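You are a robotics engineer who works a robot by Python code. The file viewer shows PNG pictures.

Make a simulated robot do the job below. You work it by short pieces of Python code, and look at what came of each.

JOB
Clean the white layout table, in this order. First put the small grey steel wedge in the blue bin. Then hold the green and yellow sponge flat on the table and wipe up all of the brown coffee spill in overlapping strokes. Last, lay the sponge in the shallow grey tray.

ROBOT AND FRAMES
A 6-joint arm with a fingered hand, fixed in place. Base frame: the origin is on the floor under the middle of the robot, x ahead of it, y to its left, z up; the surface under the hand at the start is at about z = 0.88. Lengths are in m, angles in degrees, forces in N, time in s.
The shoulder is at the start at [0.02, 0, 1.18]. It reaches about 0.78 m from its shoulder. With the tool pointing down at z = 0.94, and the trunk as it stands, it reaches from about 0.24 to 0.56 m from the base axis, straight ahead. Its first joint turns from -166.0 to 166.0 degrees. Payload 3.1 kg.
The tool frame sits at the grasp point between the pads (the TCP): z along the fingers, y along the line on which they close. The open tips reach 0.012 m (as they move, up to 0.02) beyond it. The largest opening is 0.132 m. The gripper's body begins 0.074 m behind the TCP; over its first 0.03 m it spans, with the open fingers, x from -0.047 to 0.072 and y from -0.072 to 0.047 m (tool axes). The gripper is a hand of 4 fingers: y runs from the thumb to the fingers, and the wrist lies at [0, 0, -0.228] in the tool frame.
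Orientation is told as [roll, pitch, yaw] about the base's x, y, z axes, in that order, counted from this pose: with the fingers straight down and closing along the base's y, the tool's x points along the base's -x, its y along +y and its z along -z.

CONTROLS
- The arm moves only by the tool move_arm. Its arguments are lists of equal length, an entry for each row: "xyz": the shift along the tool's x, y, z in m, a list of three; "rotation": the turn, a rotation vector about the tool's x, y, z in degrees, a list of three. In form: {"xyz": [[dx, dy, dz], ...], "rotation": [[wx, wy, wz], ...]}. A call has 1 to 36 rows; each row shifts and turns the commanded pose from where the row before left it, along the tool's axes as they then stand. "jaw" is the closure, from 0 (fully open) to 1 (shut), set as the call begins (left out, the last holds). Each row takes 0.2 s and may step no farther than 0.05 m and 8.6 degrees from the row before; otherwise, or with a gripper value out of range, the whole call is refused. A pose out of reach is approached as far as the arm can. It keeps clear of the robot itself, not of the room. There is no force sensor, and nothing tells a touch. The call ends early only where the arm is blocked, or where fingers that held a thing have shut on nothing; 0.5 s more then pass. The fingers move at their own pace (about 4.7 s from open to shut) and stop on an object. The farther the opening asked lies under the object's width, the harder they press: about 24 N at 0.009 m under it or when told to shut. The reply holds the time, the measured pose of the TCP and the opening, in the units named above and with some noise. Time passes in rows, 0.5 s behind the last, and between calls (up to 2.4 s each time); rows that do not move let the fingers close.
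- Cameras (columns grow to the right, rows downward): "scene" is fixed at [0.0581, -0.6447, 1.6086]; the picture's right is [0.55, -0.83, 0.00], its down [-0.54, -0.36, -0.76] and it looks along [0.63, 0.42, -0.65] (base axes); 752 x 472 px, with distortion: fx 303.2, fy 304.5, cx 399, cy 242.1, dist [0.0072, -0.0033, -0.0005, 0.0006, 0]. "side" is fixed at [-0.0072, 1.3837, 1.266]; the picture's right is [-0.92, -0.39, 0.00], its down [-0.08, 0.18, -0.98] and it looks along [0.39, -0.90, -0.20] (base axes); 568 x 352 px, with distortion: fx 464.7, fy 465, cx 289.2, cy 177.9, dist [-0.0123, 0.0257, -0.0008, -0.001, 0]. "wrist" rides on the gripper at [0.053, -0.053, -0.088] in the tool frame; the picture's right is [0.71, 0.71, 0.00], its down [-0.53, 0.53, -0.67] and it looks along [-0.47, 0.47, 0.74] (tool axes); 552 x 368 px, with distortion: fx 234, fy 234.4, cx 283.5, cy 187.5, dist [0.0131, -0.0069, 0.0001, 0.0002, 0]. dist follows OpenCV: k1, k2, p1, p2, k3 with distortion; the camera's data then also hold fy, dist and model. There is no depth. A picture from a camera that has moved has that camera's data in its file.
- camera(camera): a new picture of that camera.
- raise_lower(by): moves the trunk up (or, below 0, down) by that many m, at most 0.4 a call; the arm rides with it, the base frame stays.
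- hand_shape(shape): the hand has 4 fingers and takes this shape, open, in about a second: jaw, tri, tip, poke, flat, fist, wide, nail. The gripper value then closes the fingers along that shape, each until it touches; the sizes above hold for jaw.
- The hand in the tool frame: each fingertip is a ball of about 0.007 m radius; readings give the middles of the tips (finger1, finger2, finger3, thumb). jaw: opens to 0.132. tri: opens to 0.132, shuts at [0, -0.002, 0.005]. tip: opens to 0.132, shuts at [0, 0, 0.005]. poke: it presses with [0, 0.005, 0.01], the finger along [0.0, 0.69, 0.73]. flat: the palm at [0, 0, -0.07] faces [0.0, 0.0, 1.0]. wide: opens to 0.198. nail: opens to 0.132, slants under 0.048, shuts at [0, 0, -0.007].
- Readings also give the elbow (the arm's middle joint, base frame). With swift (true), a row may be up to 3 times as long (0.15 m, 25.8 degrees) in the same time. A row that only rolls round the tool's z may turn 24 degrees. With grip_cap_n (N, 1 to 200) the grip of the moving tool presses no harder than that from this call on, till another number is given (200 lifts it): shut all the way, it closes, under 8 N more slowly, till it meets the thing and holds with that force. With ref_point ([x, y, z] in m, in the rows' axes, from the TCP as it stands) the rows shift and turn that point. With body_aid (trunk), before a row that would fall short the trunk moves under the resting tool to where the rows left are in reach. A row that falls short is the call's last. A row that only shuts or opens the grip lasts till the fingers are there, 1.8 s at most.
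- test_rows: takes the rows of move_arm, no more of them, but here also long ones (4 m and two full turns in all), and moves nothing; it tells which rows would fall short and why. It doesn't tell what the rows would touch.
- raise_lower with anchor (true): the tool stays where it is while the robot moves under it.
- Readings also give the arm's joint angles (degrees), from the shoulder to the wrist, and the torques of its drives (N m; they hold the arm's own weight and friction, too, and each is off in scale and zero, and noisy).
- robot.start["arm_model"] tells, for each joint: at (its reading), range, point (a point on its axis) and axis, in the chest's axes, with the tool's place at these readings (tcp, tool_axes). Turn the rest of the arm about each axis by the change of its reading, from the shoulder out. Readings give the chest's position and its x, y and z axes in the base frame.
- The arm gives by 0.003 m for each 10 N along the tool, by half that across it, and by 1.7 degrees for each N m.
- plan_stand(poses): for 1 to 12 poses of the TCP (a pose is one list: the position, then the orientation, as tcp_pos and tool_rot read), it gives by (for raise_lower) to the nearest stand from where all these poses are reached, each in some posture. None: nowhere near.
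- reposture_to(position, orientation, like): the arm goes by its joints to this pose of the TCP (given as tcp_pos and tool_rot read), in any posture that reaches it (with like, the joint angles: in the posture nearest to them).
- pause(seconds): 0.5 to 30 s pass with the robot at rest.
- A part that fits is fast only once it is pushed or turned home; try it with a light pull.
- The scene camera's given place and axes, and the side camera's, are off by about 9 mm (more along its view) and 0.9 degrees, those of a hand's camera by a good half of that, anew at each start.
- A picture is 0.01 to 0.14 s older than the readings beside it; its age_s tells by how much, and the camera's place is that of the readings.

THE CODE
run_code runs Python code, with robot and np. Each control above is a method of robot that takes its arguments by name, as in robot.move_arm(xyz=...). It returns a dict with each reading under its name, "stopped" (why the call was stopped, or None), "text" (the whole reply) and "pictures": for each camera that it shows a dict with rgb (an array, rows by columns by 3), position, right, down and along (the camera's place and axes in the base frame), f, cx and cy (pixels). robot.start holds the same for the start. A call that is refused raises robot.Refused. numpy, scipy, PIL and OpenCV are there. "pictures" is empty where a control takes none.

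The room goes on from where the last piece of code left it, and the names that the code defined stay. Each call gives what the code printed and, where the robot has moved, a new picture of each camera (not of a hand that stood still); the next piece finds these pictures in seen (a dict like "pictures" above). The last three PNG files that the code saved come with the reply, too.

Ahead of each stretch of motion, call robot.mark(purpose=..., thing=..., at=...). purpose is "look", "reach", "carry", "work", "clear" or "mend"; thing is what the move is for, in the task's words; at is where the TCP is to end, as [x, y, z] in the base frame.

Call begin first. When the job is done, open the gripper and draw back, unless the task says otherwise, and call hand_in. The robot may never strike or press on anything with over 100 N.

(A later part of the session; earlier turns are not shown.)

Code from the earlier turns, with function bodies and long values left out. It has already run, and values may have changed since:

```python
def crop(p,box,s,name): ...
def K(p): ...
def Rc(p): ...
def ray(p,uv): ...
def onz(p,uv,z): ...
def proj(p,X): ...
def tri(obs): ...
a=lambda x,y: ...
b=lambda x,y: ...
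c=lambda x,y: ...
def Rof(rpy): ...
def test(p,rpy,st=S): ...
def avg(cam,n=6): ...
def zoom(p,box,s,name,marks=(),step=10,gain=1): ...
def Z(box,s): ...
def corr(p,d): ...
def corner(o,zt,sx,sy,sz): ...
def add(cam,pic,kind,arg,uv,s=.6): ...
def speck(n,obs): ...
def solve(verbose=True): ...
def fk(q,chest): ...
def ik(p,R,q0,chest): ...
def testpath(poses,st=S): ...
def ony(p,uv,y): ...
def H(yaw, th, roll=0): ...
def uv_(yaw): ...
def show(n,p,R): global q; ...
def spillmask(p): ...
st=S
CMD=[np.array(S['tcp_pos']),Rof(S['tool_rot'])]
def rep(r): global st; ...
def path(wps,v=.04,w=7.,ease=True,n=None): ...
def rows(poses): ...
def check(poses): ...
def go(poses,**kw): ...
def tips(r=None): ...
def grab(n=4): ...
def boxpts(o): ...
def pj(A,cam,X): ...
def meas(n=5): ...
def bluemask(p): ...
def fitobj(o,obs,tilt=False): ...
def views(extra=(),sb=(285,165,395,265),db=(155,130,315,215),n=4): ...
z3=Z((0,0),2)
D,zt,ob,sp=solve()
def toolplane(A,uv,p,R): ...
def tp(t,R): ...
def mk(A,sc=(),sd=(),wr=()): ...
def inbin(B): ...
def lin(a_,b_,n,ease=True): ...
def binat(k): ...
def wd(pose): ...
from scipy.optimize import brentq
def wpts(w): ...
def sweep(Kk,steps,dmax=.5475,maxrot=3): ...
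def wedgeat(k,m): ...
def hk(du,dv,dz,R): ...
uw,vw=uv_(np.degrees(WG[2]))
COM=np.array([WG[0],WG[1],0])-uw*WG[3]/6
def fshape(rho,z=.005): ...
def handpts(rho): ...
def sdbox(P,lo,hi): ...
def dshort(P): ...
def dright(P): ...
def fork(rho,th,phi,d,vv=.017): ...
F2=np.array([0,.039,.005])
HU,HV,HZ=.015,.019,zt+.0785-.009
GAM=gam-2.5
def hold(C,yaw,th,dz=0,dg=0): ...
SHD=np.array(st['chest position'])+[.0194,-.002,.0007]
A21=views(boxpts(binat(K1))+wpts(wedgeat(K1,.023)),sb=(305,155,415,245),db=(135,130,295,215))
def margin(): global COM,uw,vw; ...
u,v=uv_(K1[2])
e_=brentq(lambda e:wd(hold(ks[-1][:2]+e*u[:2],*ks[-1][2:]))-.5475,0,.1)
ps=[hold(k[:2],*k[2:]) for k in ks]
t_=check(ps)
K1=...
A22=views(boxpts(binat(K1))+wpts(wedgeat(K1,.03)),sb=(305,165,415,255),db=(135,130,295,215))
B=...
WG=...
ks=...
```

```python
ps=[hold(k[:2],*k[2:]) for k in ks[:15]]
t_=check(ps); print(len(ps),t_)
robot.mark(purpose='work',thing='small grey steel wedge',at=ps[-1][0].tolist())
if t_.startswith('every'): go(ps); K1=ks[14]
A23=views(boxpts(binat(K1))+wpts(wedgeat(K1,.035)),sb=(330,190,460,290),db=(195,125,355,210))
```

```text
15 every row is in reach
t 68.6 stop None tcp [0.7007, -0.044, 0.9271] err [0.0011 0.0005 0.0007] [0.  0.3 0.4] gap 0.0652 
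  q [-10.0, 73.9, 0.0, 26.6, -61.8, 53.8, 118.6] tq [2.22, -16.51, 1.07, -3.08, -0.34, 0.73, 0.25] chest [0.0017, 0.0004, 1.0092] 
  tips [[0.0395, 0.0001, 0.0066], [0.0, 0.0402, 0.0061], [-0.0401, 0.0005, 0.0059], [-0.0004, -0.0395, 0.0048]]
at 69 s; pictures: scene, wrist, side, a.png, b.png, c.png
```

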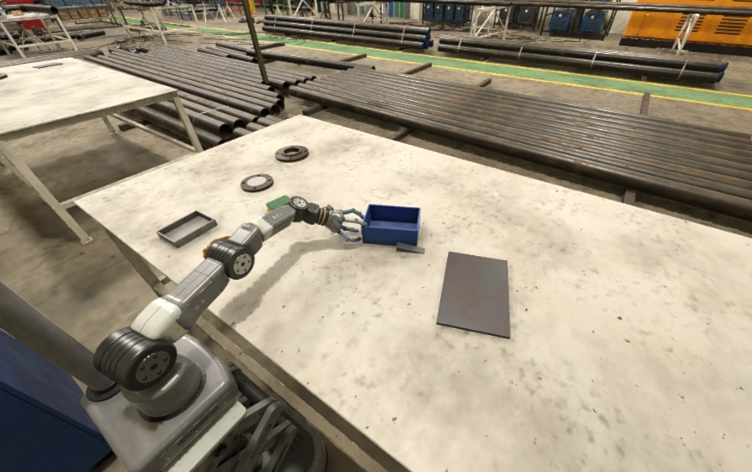

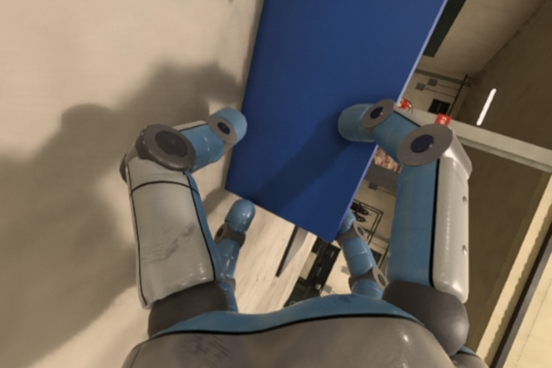

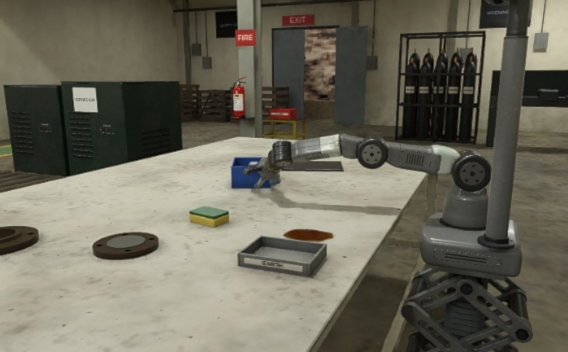

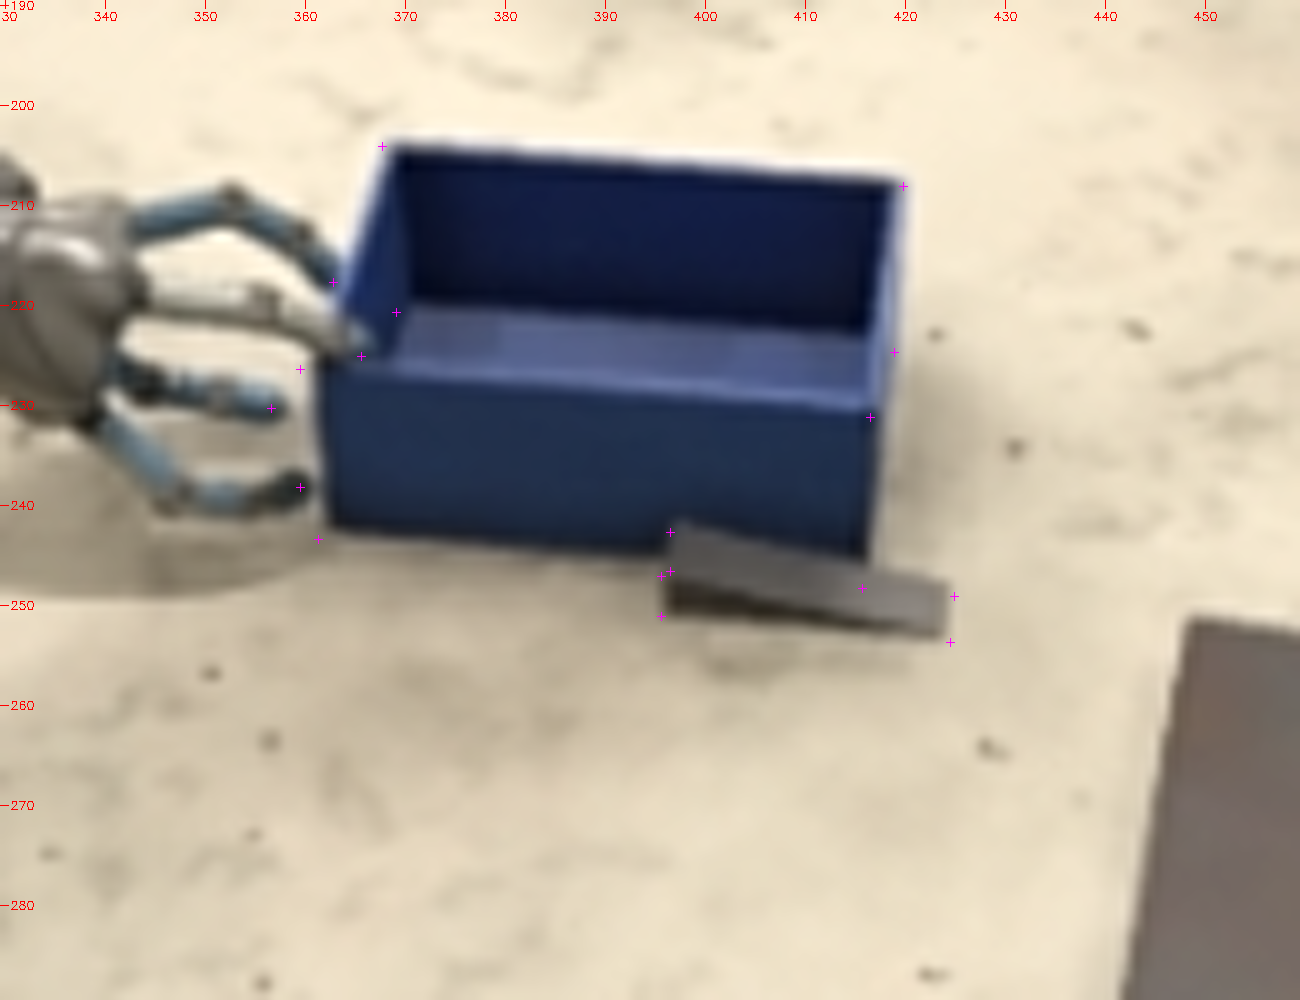

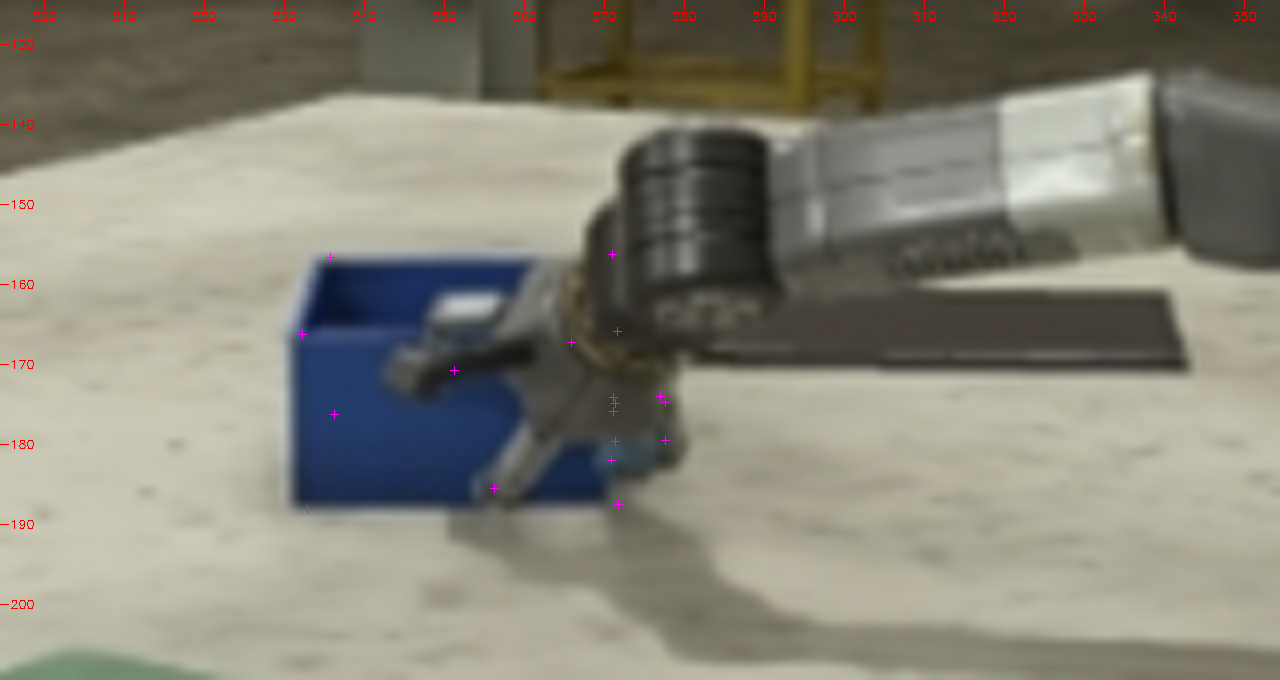

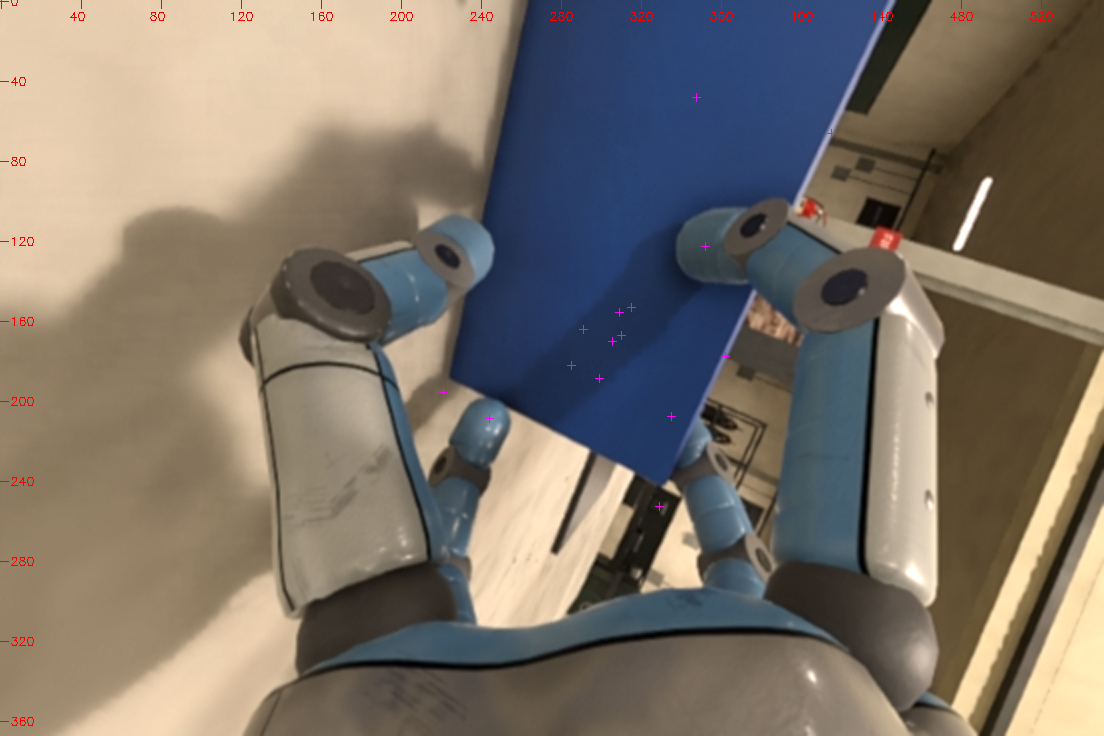

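```python
ks=sweep(K1,[(.008,0)],maxrot=2,dmax=.546)
while ks[-1][0]>.52:
    ks+=sweep(ks[-1],[(.016,0)],maxrot=min(3,ks[-1][2]+93),dmax=.546)
ks+=sweep(ks[-1],[(.008,0)],maxrot=0)
ps=[hold(k[:2],*k[2:]) for k in ks]
t_=check(ps); print(len(ps),t_,ks[-1])
robot.mark(purpose='work',thing='small grey steel wedge',at=ps[-1][0].tolist())
if t_.startswith('every'): go(ps); K1=ks[-1]
A24=views(boxpts(binat(K1))+wpts(wedgeat(K1,.035)),sb=(300,215,430,320),db=(235,125,395,210))
```

```text
17 every row is in reach [  0.5106  -0.2884 -93.      28.5      0.       0.    ]
t 72.4 stop None tcp [0.5548, -0.08, 0.9272] err [-0.0014  0.0007  0.0008] [0.1 0.2 0.3] gap 0.0654 
  q [-13.0, 53.4, 0.0, 67.4, -66.4, 72.9, 153.2] tq [0.75, -12.6, 1.06, -2.6, 0.8, 0.63, 0.25] chest [0.0014, 0.0002, 1.0092] 
  tips [[0.0395, 0.0001, 0.0066], [0.0002, 0.0388, 0.0056], [-0.0401, 0.0005, 0.0059], [-0.0004, -0.0395, 0.0048]]
at 72 s; pictures: scene, wrist, side, a.png, b.png, c.png
```

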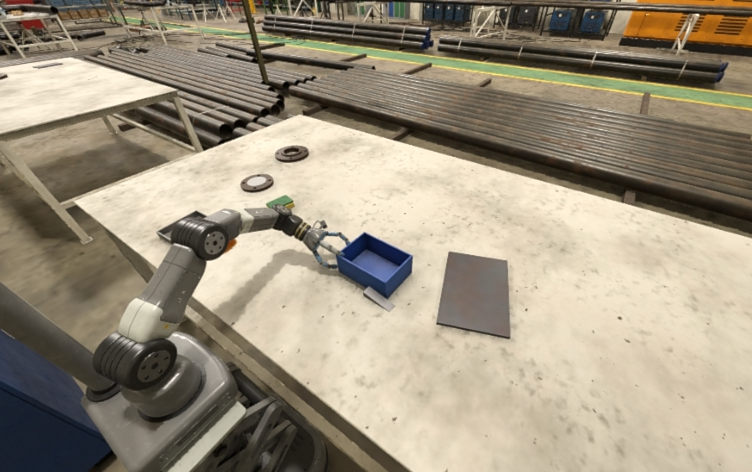

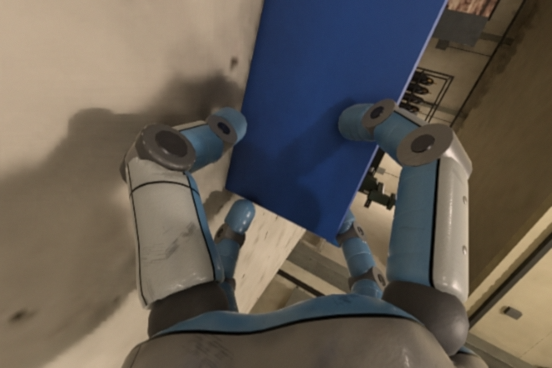

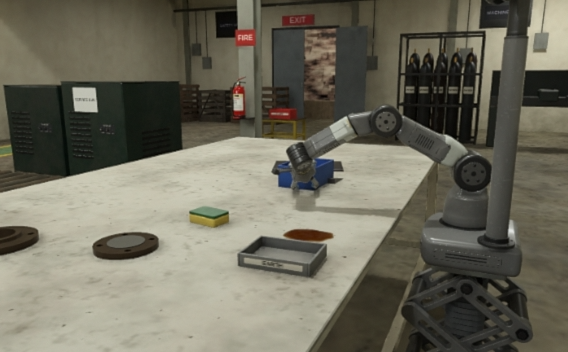

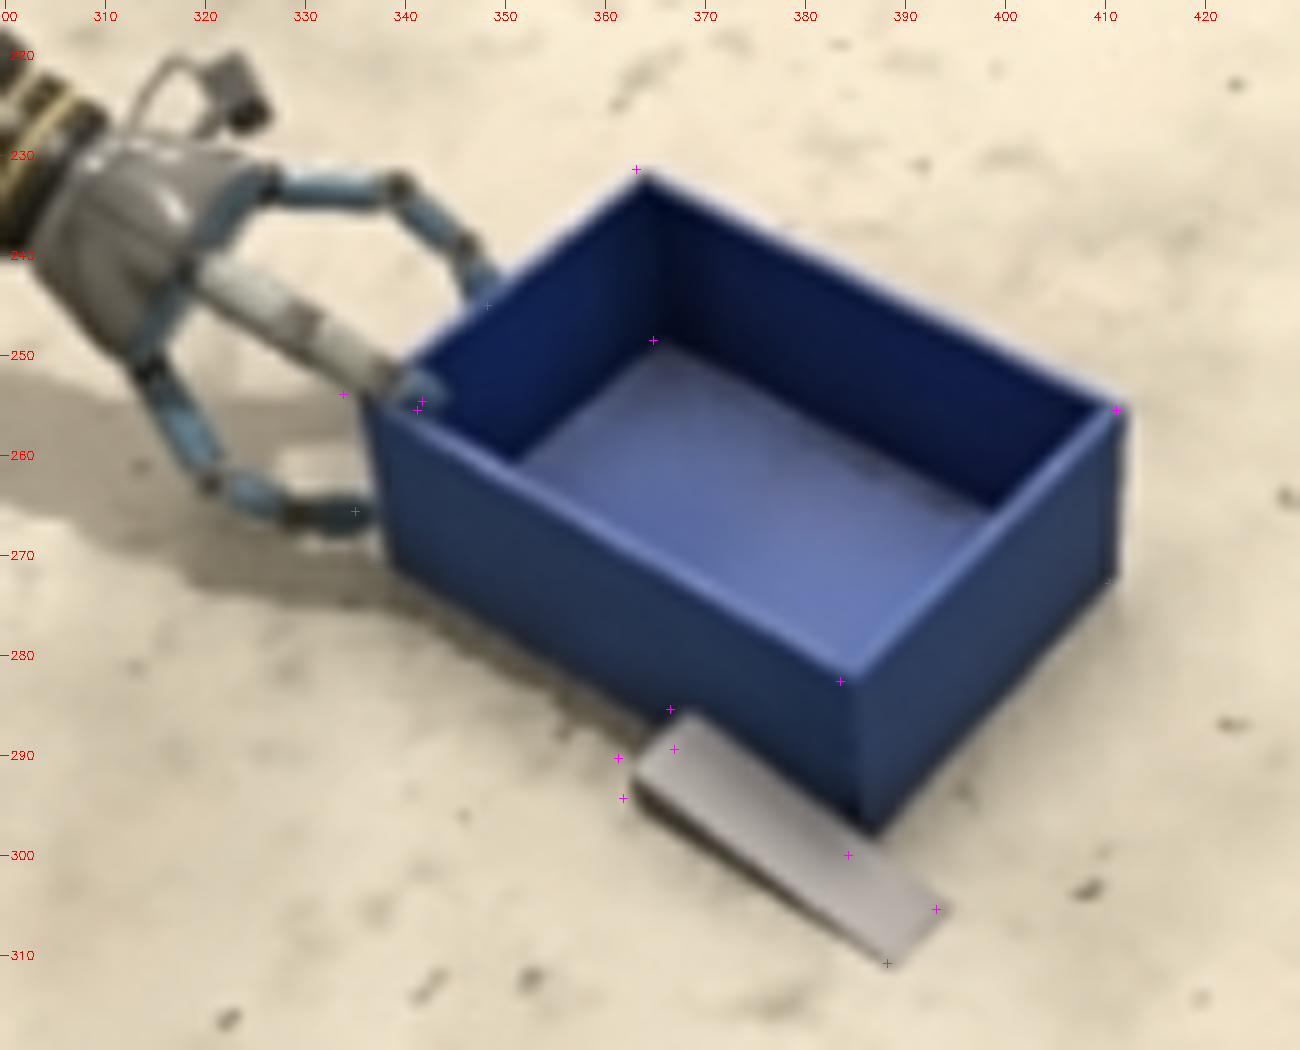

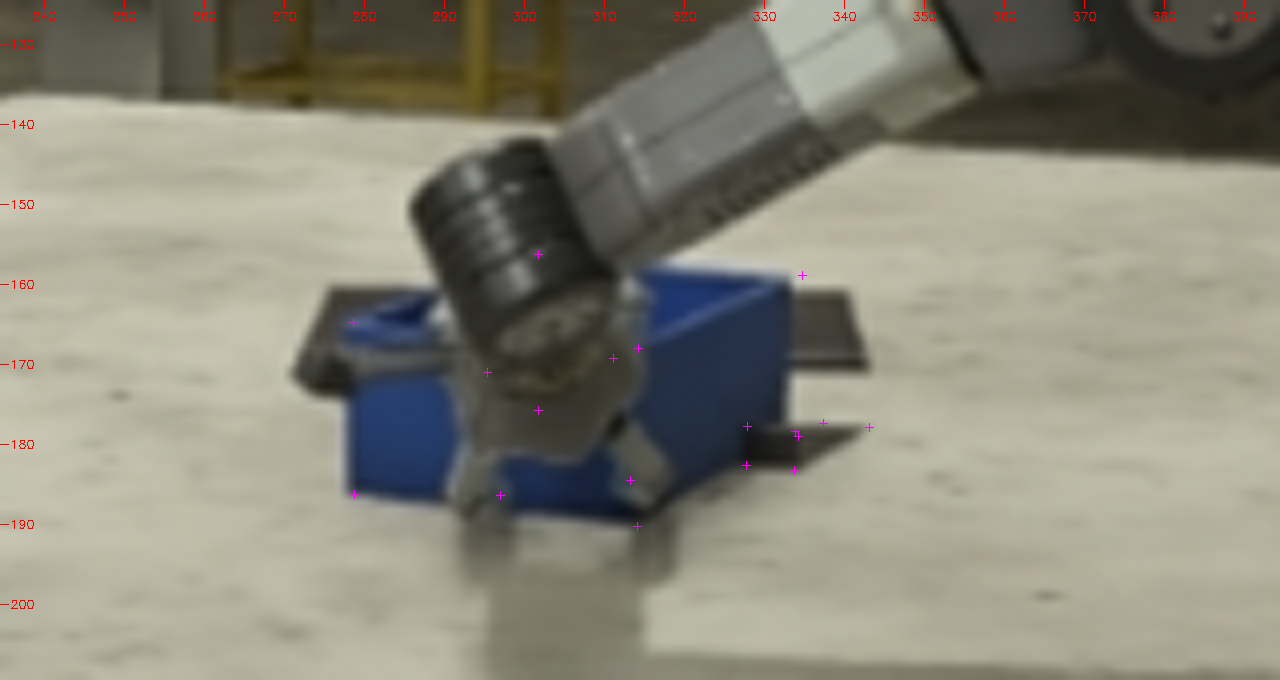

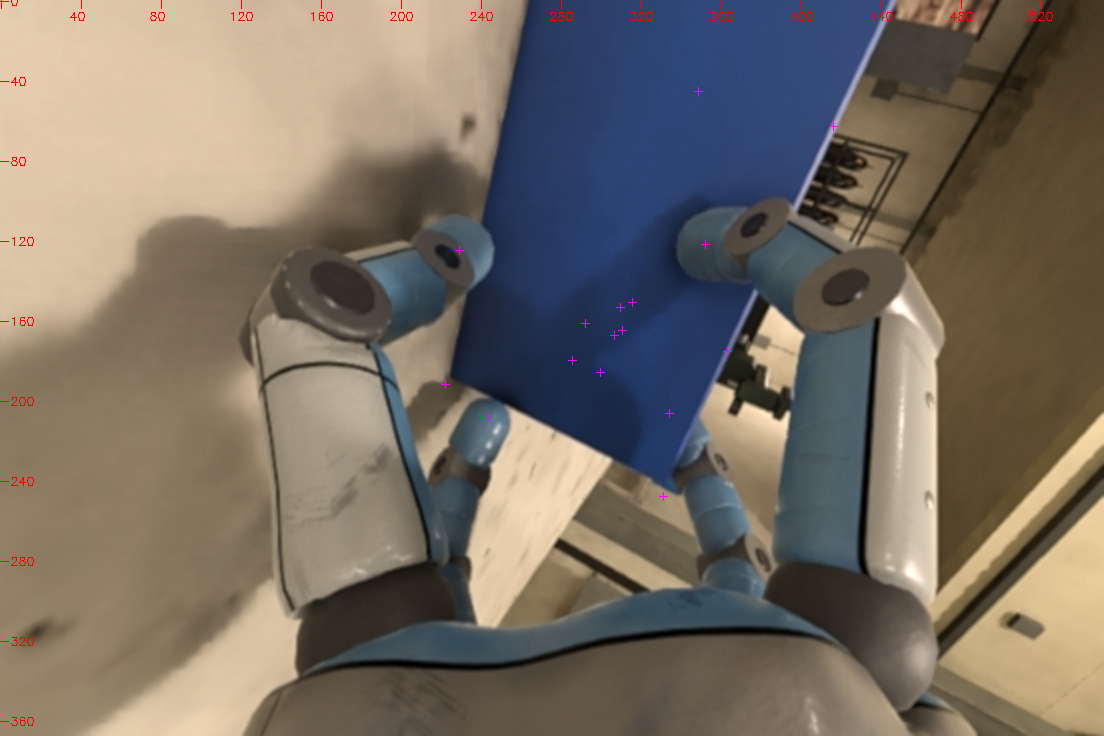

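```python
tip=CMD[0]+CMD[1]@F2; yaw=-93.; poses=[]; th=28.5; gam=GAM; s=0
def add_(ds,dirn,th,gam,dz):
    global tip,yaw
    tip=tip+ds*uv_(dirn)[0]; R=H(yaw+gam,th,127); poses.append((np.r_[tip[:2],HZ+dz]-R@F2,R))
for ds in [.007]+[.014]*8:
    th+=1.3; add_(ds,119,th,gam,0)
for i in range(6):
    th+=2.5; gam+=3.5; add_(.016,120,th,gam,-.0005*(i+1))
for ds,off in [(.012,35),(.012,65)]+[(.014,80)]*8+[(.007,80)]:
    d_=yaw+32+180+off; yaw+=np.degrees(ds*np.sin(np.radians(off))/.145); th=min(66,th+1.5); add_(ds,d_,th,gam,-.003)
print(tip,yaw)
ch=np.array(st['chest position']); q=np.array(st['joint angles'])
for p_ in poses[::3]: show('',*p_)
t_=check(poses); print(len(poses),t_)
robot.mark(purpose='carry',thing='blue bin',at=poses[-1][0].tolist())
if t_.startswith('every'): go(poses)
A25=views(sb=(270,205,410,325),db=(255,130,415,225))
```

```text
[0.3311 0.0012 0.9514] -39.67512096785276
 [ 0.5527 -0.0741  0.9269] d 0.491 [-14.  53.   0.  67. -65.  73. 153.] 0.0
 [ 0.5319 -0.0358  0.9283] d 0.483 [-18.  50.   0.  71. -60.  75. 154.] 0.0
 [0.5111 0.0024 0.9298] d 0.477 [-22.  47.   0.  73. -54.  76. 154.] 0.0
 [0.4871 0.0434 0.9314] d 0.463 [-26.  41.   0.  79. -49.  74. 154.] 0.0
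 [0.456  0.0889 0.9333] d 0.433 [-31.  32.   0.  90. -45.  66. 149.] 0.0
 [0.4221 0.1238 0.9355] d 0.407 [-35.  25.   0.  99. -39.  60. 143.] 0.0
 [0.3752 0.108  0.9378] d 0.340 [-33.  10.   0. 118. -37.  47. 129.] 0.0
 [0.3338 0.0754 0.9402] d 0.284 [-26.  -4.   0. 132. -28.  38. 101.] 0.0
 [0.3039 0.0323 0.9403] d 0.239 [-11. -16.   0. 143. -11.  30.  58.] 0.0
26 every row is in reach
t 78.8 stop None tcp [0.3031, 0.0252, 0.9417] err [0.0028 0.0009 0.0014] [ 0.1 -0.  -0.1] gap 0.0659 
  q [-6.9, -17.0, 0.0, 143.3, -4.5, 29.9, 46.6] tq [1.19, -1.63, 1.04, -3.41, 0.04, -0.61, -0.02] chest [-0.0005, 0.0012, 1.0105] 
  tips [[0.0405, 0.001, 0.0053], [0.0002, 0.0388, 0.0056], [-0.0401, 0.0005, 0.0059], [-0.0004, -0.0395, 0.0048]]
at 79 s; pictures: scene, wrist, side, a.png, b.png, c.png
```

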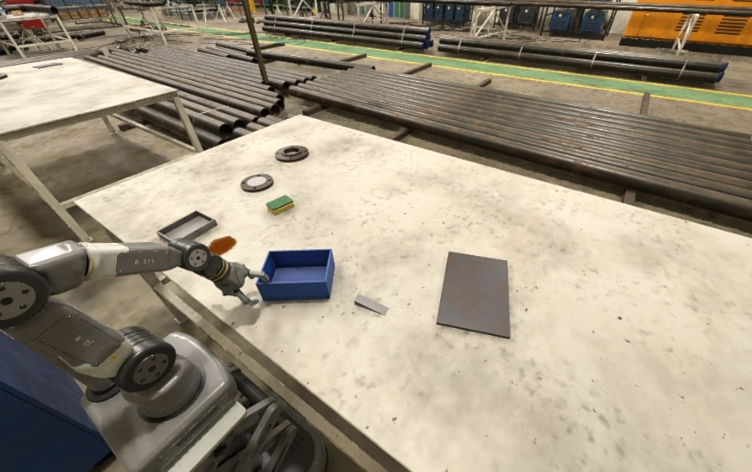

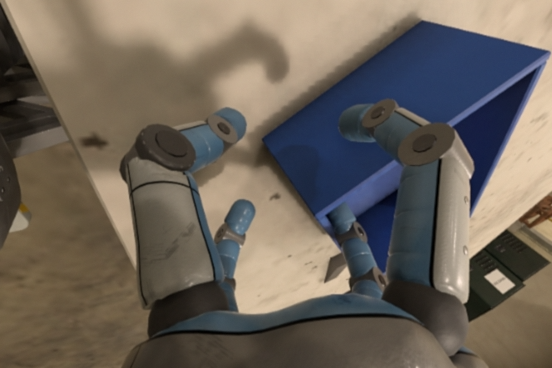

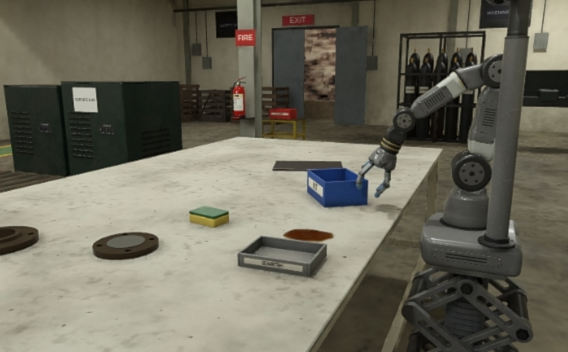

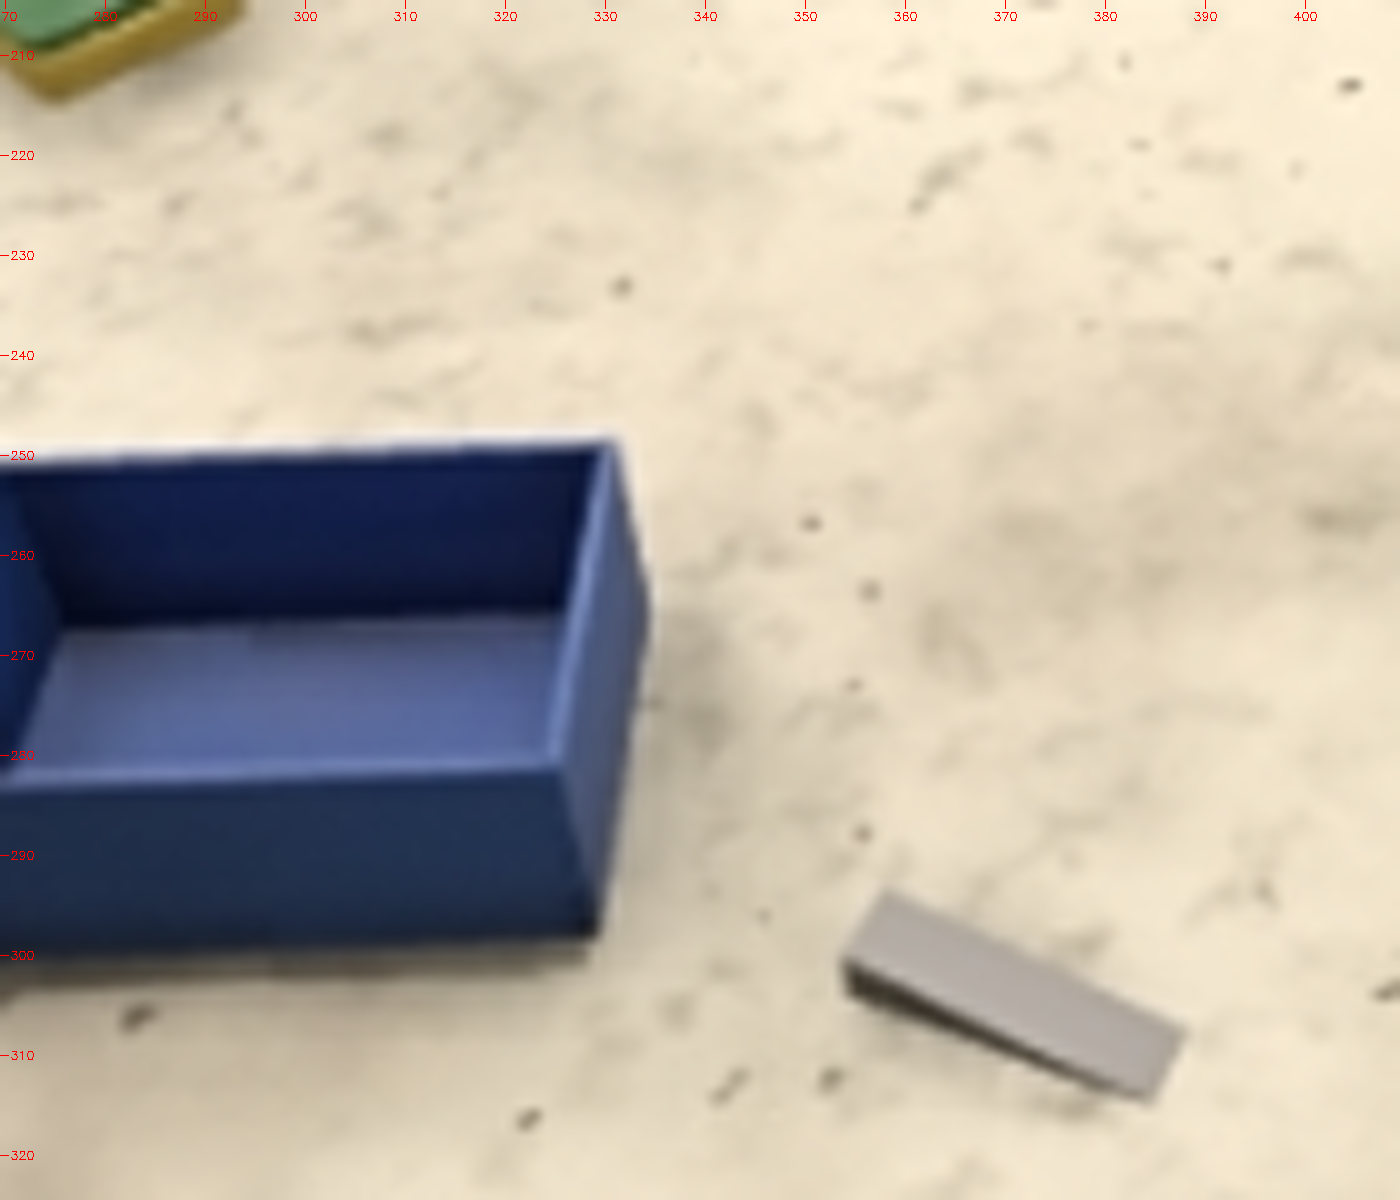

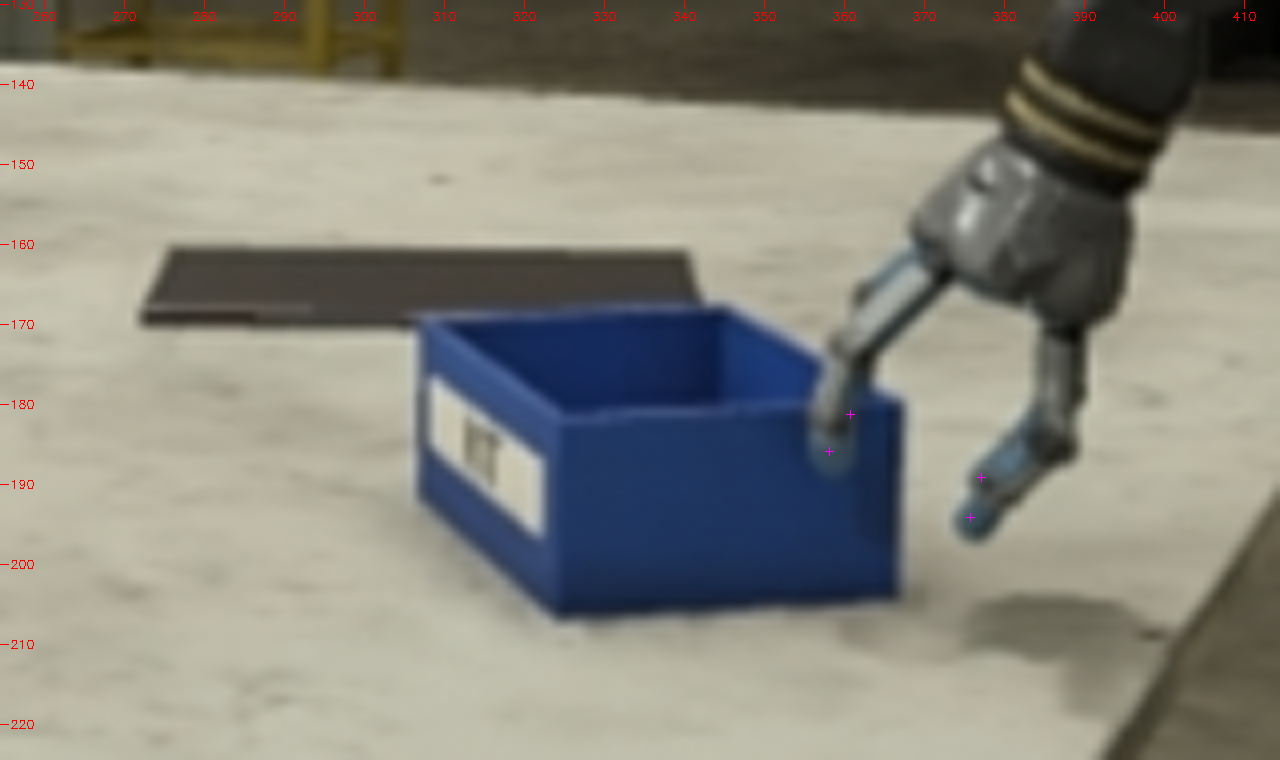

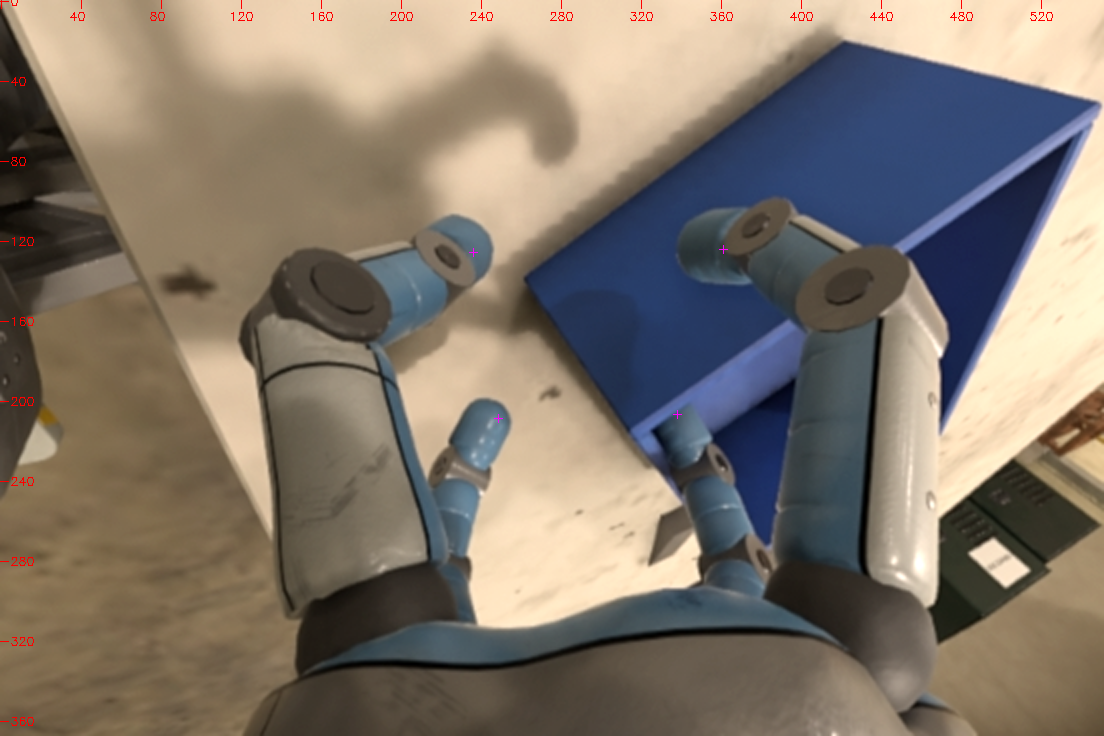

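```python
z1=Z((270,205),10);z2=Z((255,130),8)
B=fitobj(B,mk(A25,[((1,-1,1),(561,768)),((1,1,1),(617,437)),((1,-1,0),(601,939)),((1,1,0),(653,606))],
 [((1,-1,1),(728,302)),((1,1,1),(414,316)),((1,1,0),(416,497)),((-1,1,0),(557,622)),((-1,1,1),(557,420)),((-1,-1,1),(907,403)),((-1,-1,0),(900,598))],
 [((-1,-1,0),(523,277)),((-1,1,0),(843,39)),((-1,1,1),(1101,101)),((-1,-1,1),(628,431))]))
WG=fitobj(WG,mk(A25,[((1,1,0),(1191,1030)),((1,-1,0),(1153,1106)),((-1,-1,0),(845,994)),((-1,-1,1),(840,956)),((-1,1,1),(886,887))]))
margin(); yw=np.degrees(WG[2])
GW=COM-.006*uw; Rw=H(yw-45,90); pw=np.r_[GW[:2],zt+.06]
ps=path([(CMD[0]+[.001,-.001,.045],CMD[1]),([.37,-.06,1.0],H(0,76,125)),([.455,-.2,.985],H(-15,86,108)),(pw,Rw)],v=.035,w=6)
t_=check(ps+[(pw-[0,0,.047],Rw)]); print(len(ps),t_,max(wd(p_) for p_ in ps))
robot.mark(purpose='reach',thing='small grey steel wedge',at=[GW[0],GW[1],zt+.013])
if t_.startswith('every'): go(ps)
A26=views(wpts(WG),sb=(310,240,420,335),db=(285,115,445,210))
```

```text
fit [ 0.4223 -0.0251] yaw -53.7  res [ 0.1 -1.1  0.2 -0.2  0.3 -0.6 -0.1  0.5  0.5 -0.1  2.   0.1  1.4 -0.2  1.2 -0.5  1.8 -0.6  0.7 -1.1  0.7 -0.3  0.8  0.   1.7 -0.1  3.   0.1  1.6  0.8]
fit [ 0.4713 -0.2687] yaw -79.5  res [ 0.1  1.7  0.8 -0.5  0.1 -0.5 -0.1 -0.8 -1.2  0.8]
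margin -0.112 -0.0225 COM [ 0.4682 -0.2519  0.    ] r 0.512
12 every row is in reach 0.5332603334186997
t 82.5 stop None tcp [0.4677, -0.2474, 0.9448] err [ 0.0006 -0.0014  0.0029] [0.1 0.2 0. ] gap 0.0656 
  q [29.0, 53.1, 0.0, 39.1, 0.0, 88.1, 5.5] tq [0.33, -15.64, 1.02, -3.8, 0.01, -0.06, -0.02] chest [0.0012, 0.0003, 1.0107] 
  tips [[0.0405, 0.001, 0.0053], [-0.0003, 0.0397, 0.0061], [-0.0401, 0.0005, 0.0059], [-0.0004, -0.0395, 0.0048]]
at 83 s; pictures: scene, wrist, side, a.png, b.png, c.png
```

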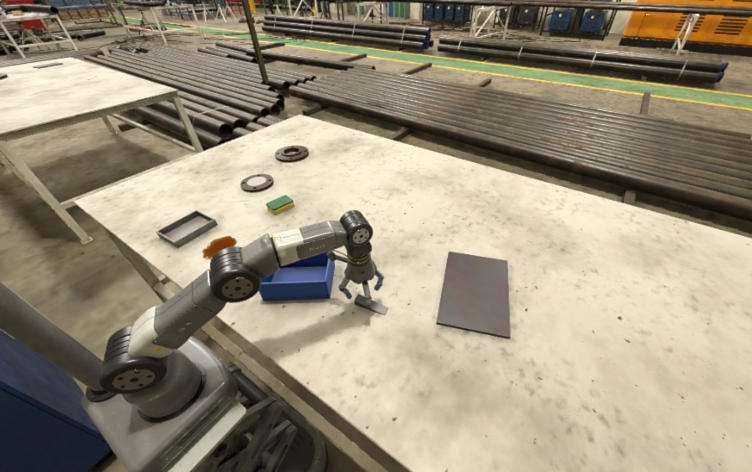

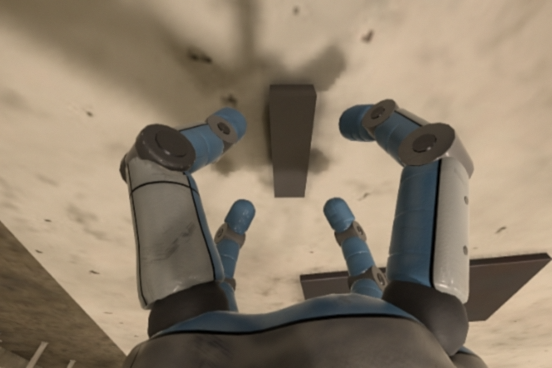

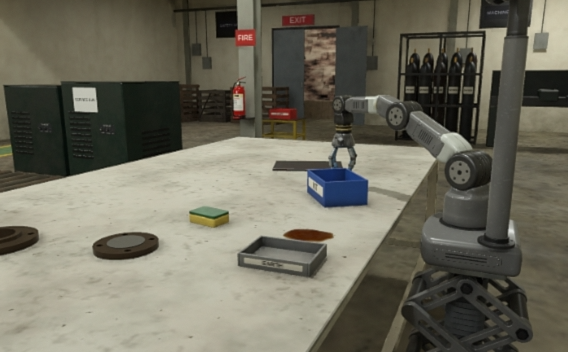

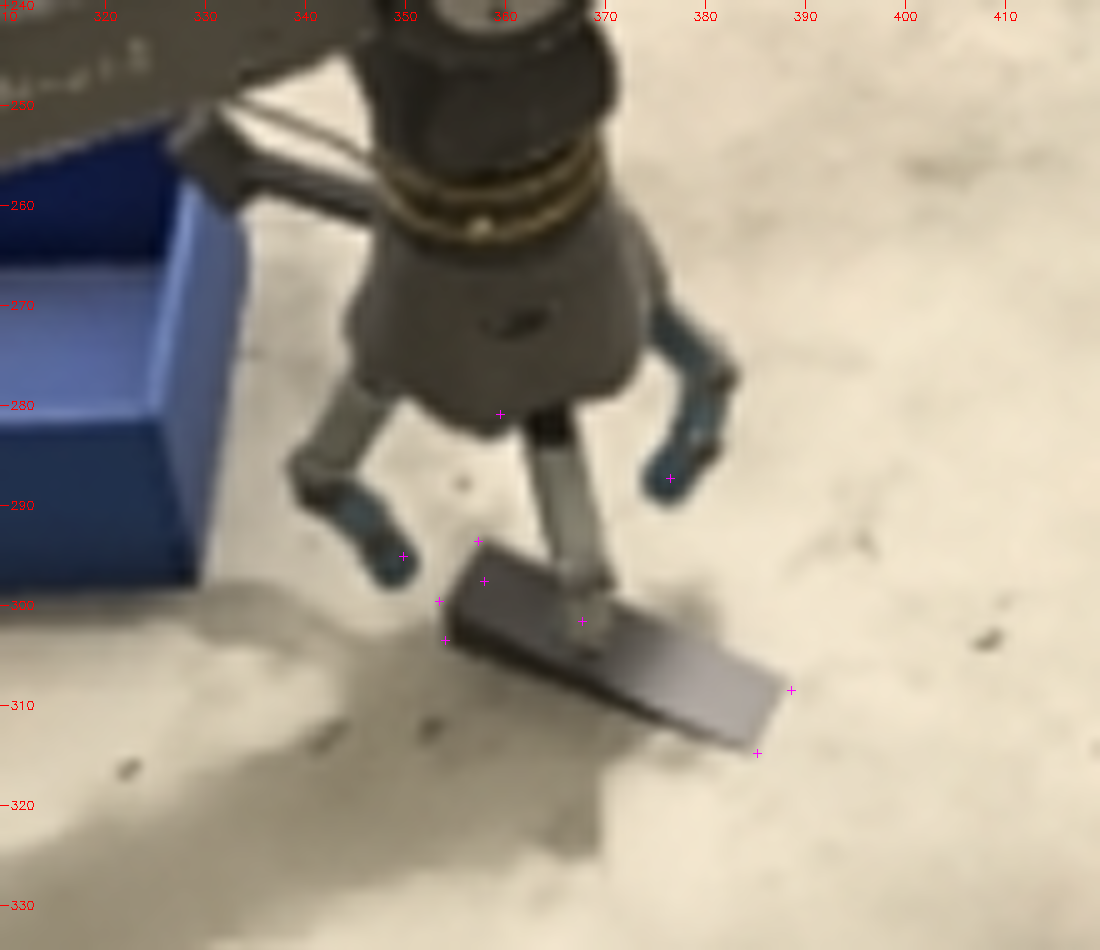

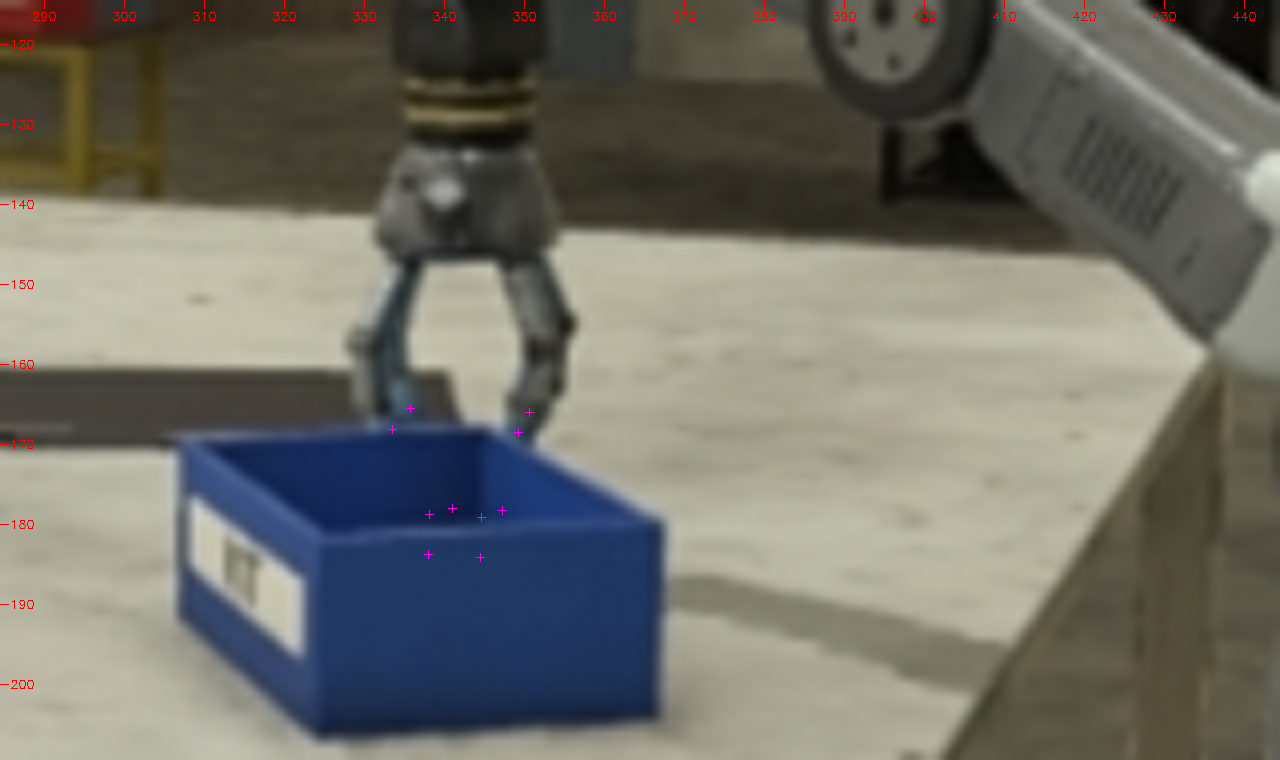

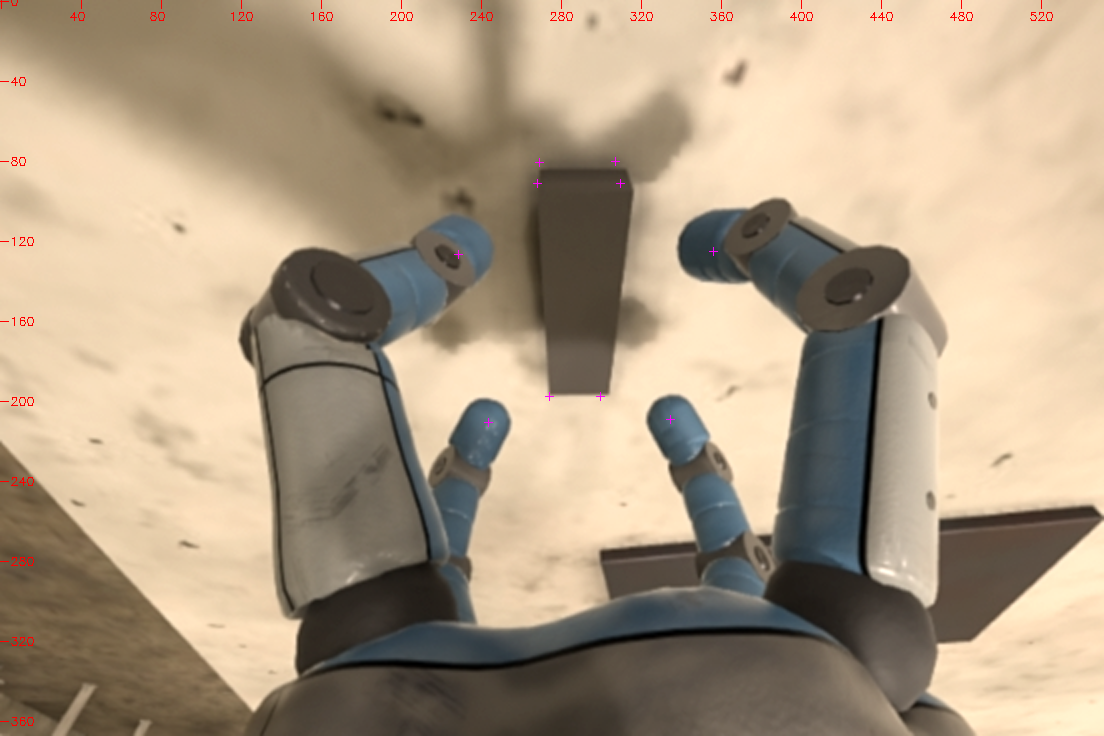

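```python
Wc=corr(A26['wrist'],D['wrist'])
Q=np.array([onz(Wc,z3(*uv),zt) for uv in[(541,169),(627,169),(549,394),(610,394)]]); print(Q,np.linalg.norm(Q[0]-Q[1]),np.linalg.norm(Q[2]-Q[3]))
e0,e1=Q[:2].mean(0),Q[2:].mean(0); uw=(e1-e0)/np.linalg.norm(e1-e0); yw=np.degrees(np.arctan2(uw[1],uw[0])); print(yw,np.linalg.norm(e1-e0))
CMD[0]=CMD[0]+[.0005,-.0005,.002]
GW=e0+.026*uw; Rw=H(yw-45,90); pw=np.r_[GW[:2],zt+.0138]; print(pw-CMD[0])
go(path([(pw+[0,0,.025],Rw),(pw,Rw)],v=.013))
go([(pw,Rw)]*5,jaw=1,grip_cap_n=16)
A27=views(wpts(WG),sb=(310,240,420,335),db=(285,115,445,210),n=2)
```

```text
[[ 0.4509 -0.2225  0.8819]
 [ 0.4778 -0.2176  0.8819]
 [ 0.4686 -0.3198  0.8819]
 [ 0.4962 -0.3148  0.8819]] 0.027372617793900798 0.028001847750040925
-79.47303933297991 0.09886557870821143
[ 0.0015  0.0009 -0.0482]
t 84.0 stop None tcp [0.4682, -0.2452, 0.8935] err [-0.0009  0.0004 -0.0022] [ 0.1  0.2 -0. ] gap 0.0656 
  q [28.8, 53.4, 0.0, 48.9, 0.0, 77.9, 5.7] tq [1.04, -15.61, 1.02, -3.89, 0.01, -0.25, -0.07] chest [0.0011, 0.0003, 1.0107] 
  tips [[0.0405, 0.001, 0.0053], [-0.0003, 0.0397, 0.0061], [-0.0401, 0.0005, 0.0059], [-0.0004, -0.0395, 0.0048]]
t 86.4 stop None tcp [0.4697, -0.2463, 0.8927] err [ 0.0006 -0.0007 -0.003 ] [ 0.1  0.2 -0. ] gap 0.039 
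  q [28.8, 53.5, 0.0, 48.9, 0.1, 77.8, 5.7] tq [0.47, -17.46, 1.06, -4.33, 0.0, -0.12, -0.03] chest [0.0014, 0.0002, 1.0106] 
  tips [[0.0255, 0.0002, 0.0045], [0.0001, 0.0258, 0.0058], [-0.0246, 0.0001, 0.0036], [-0.0001, -0.0245, 0.0048]]
at 86 s; pictures: scene, wrist, side, a.png, b.png, c.png
```

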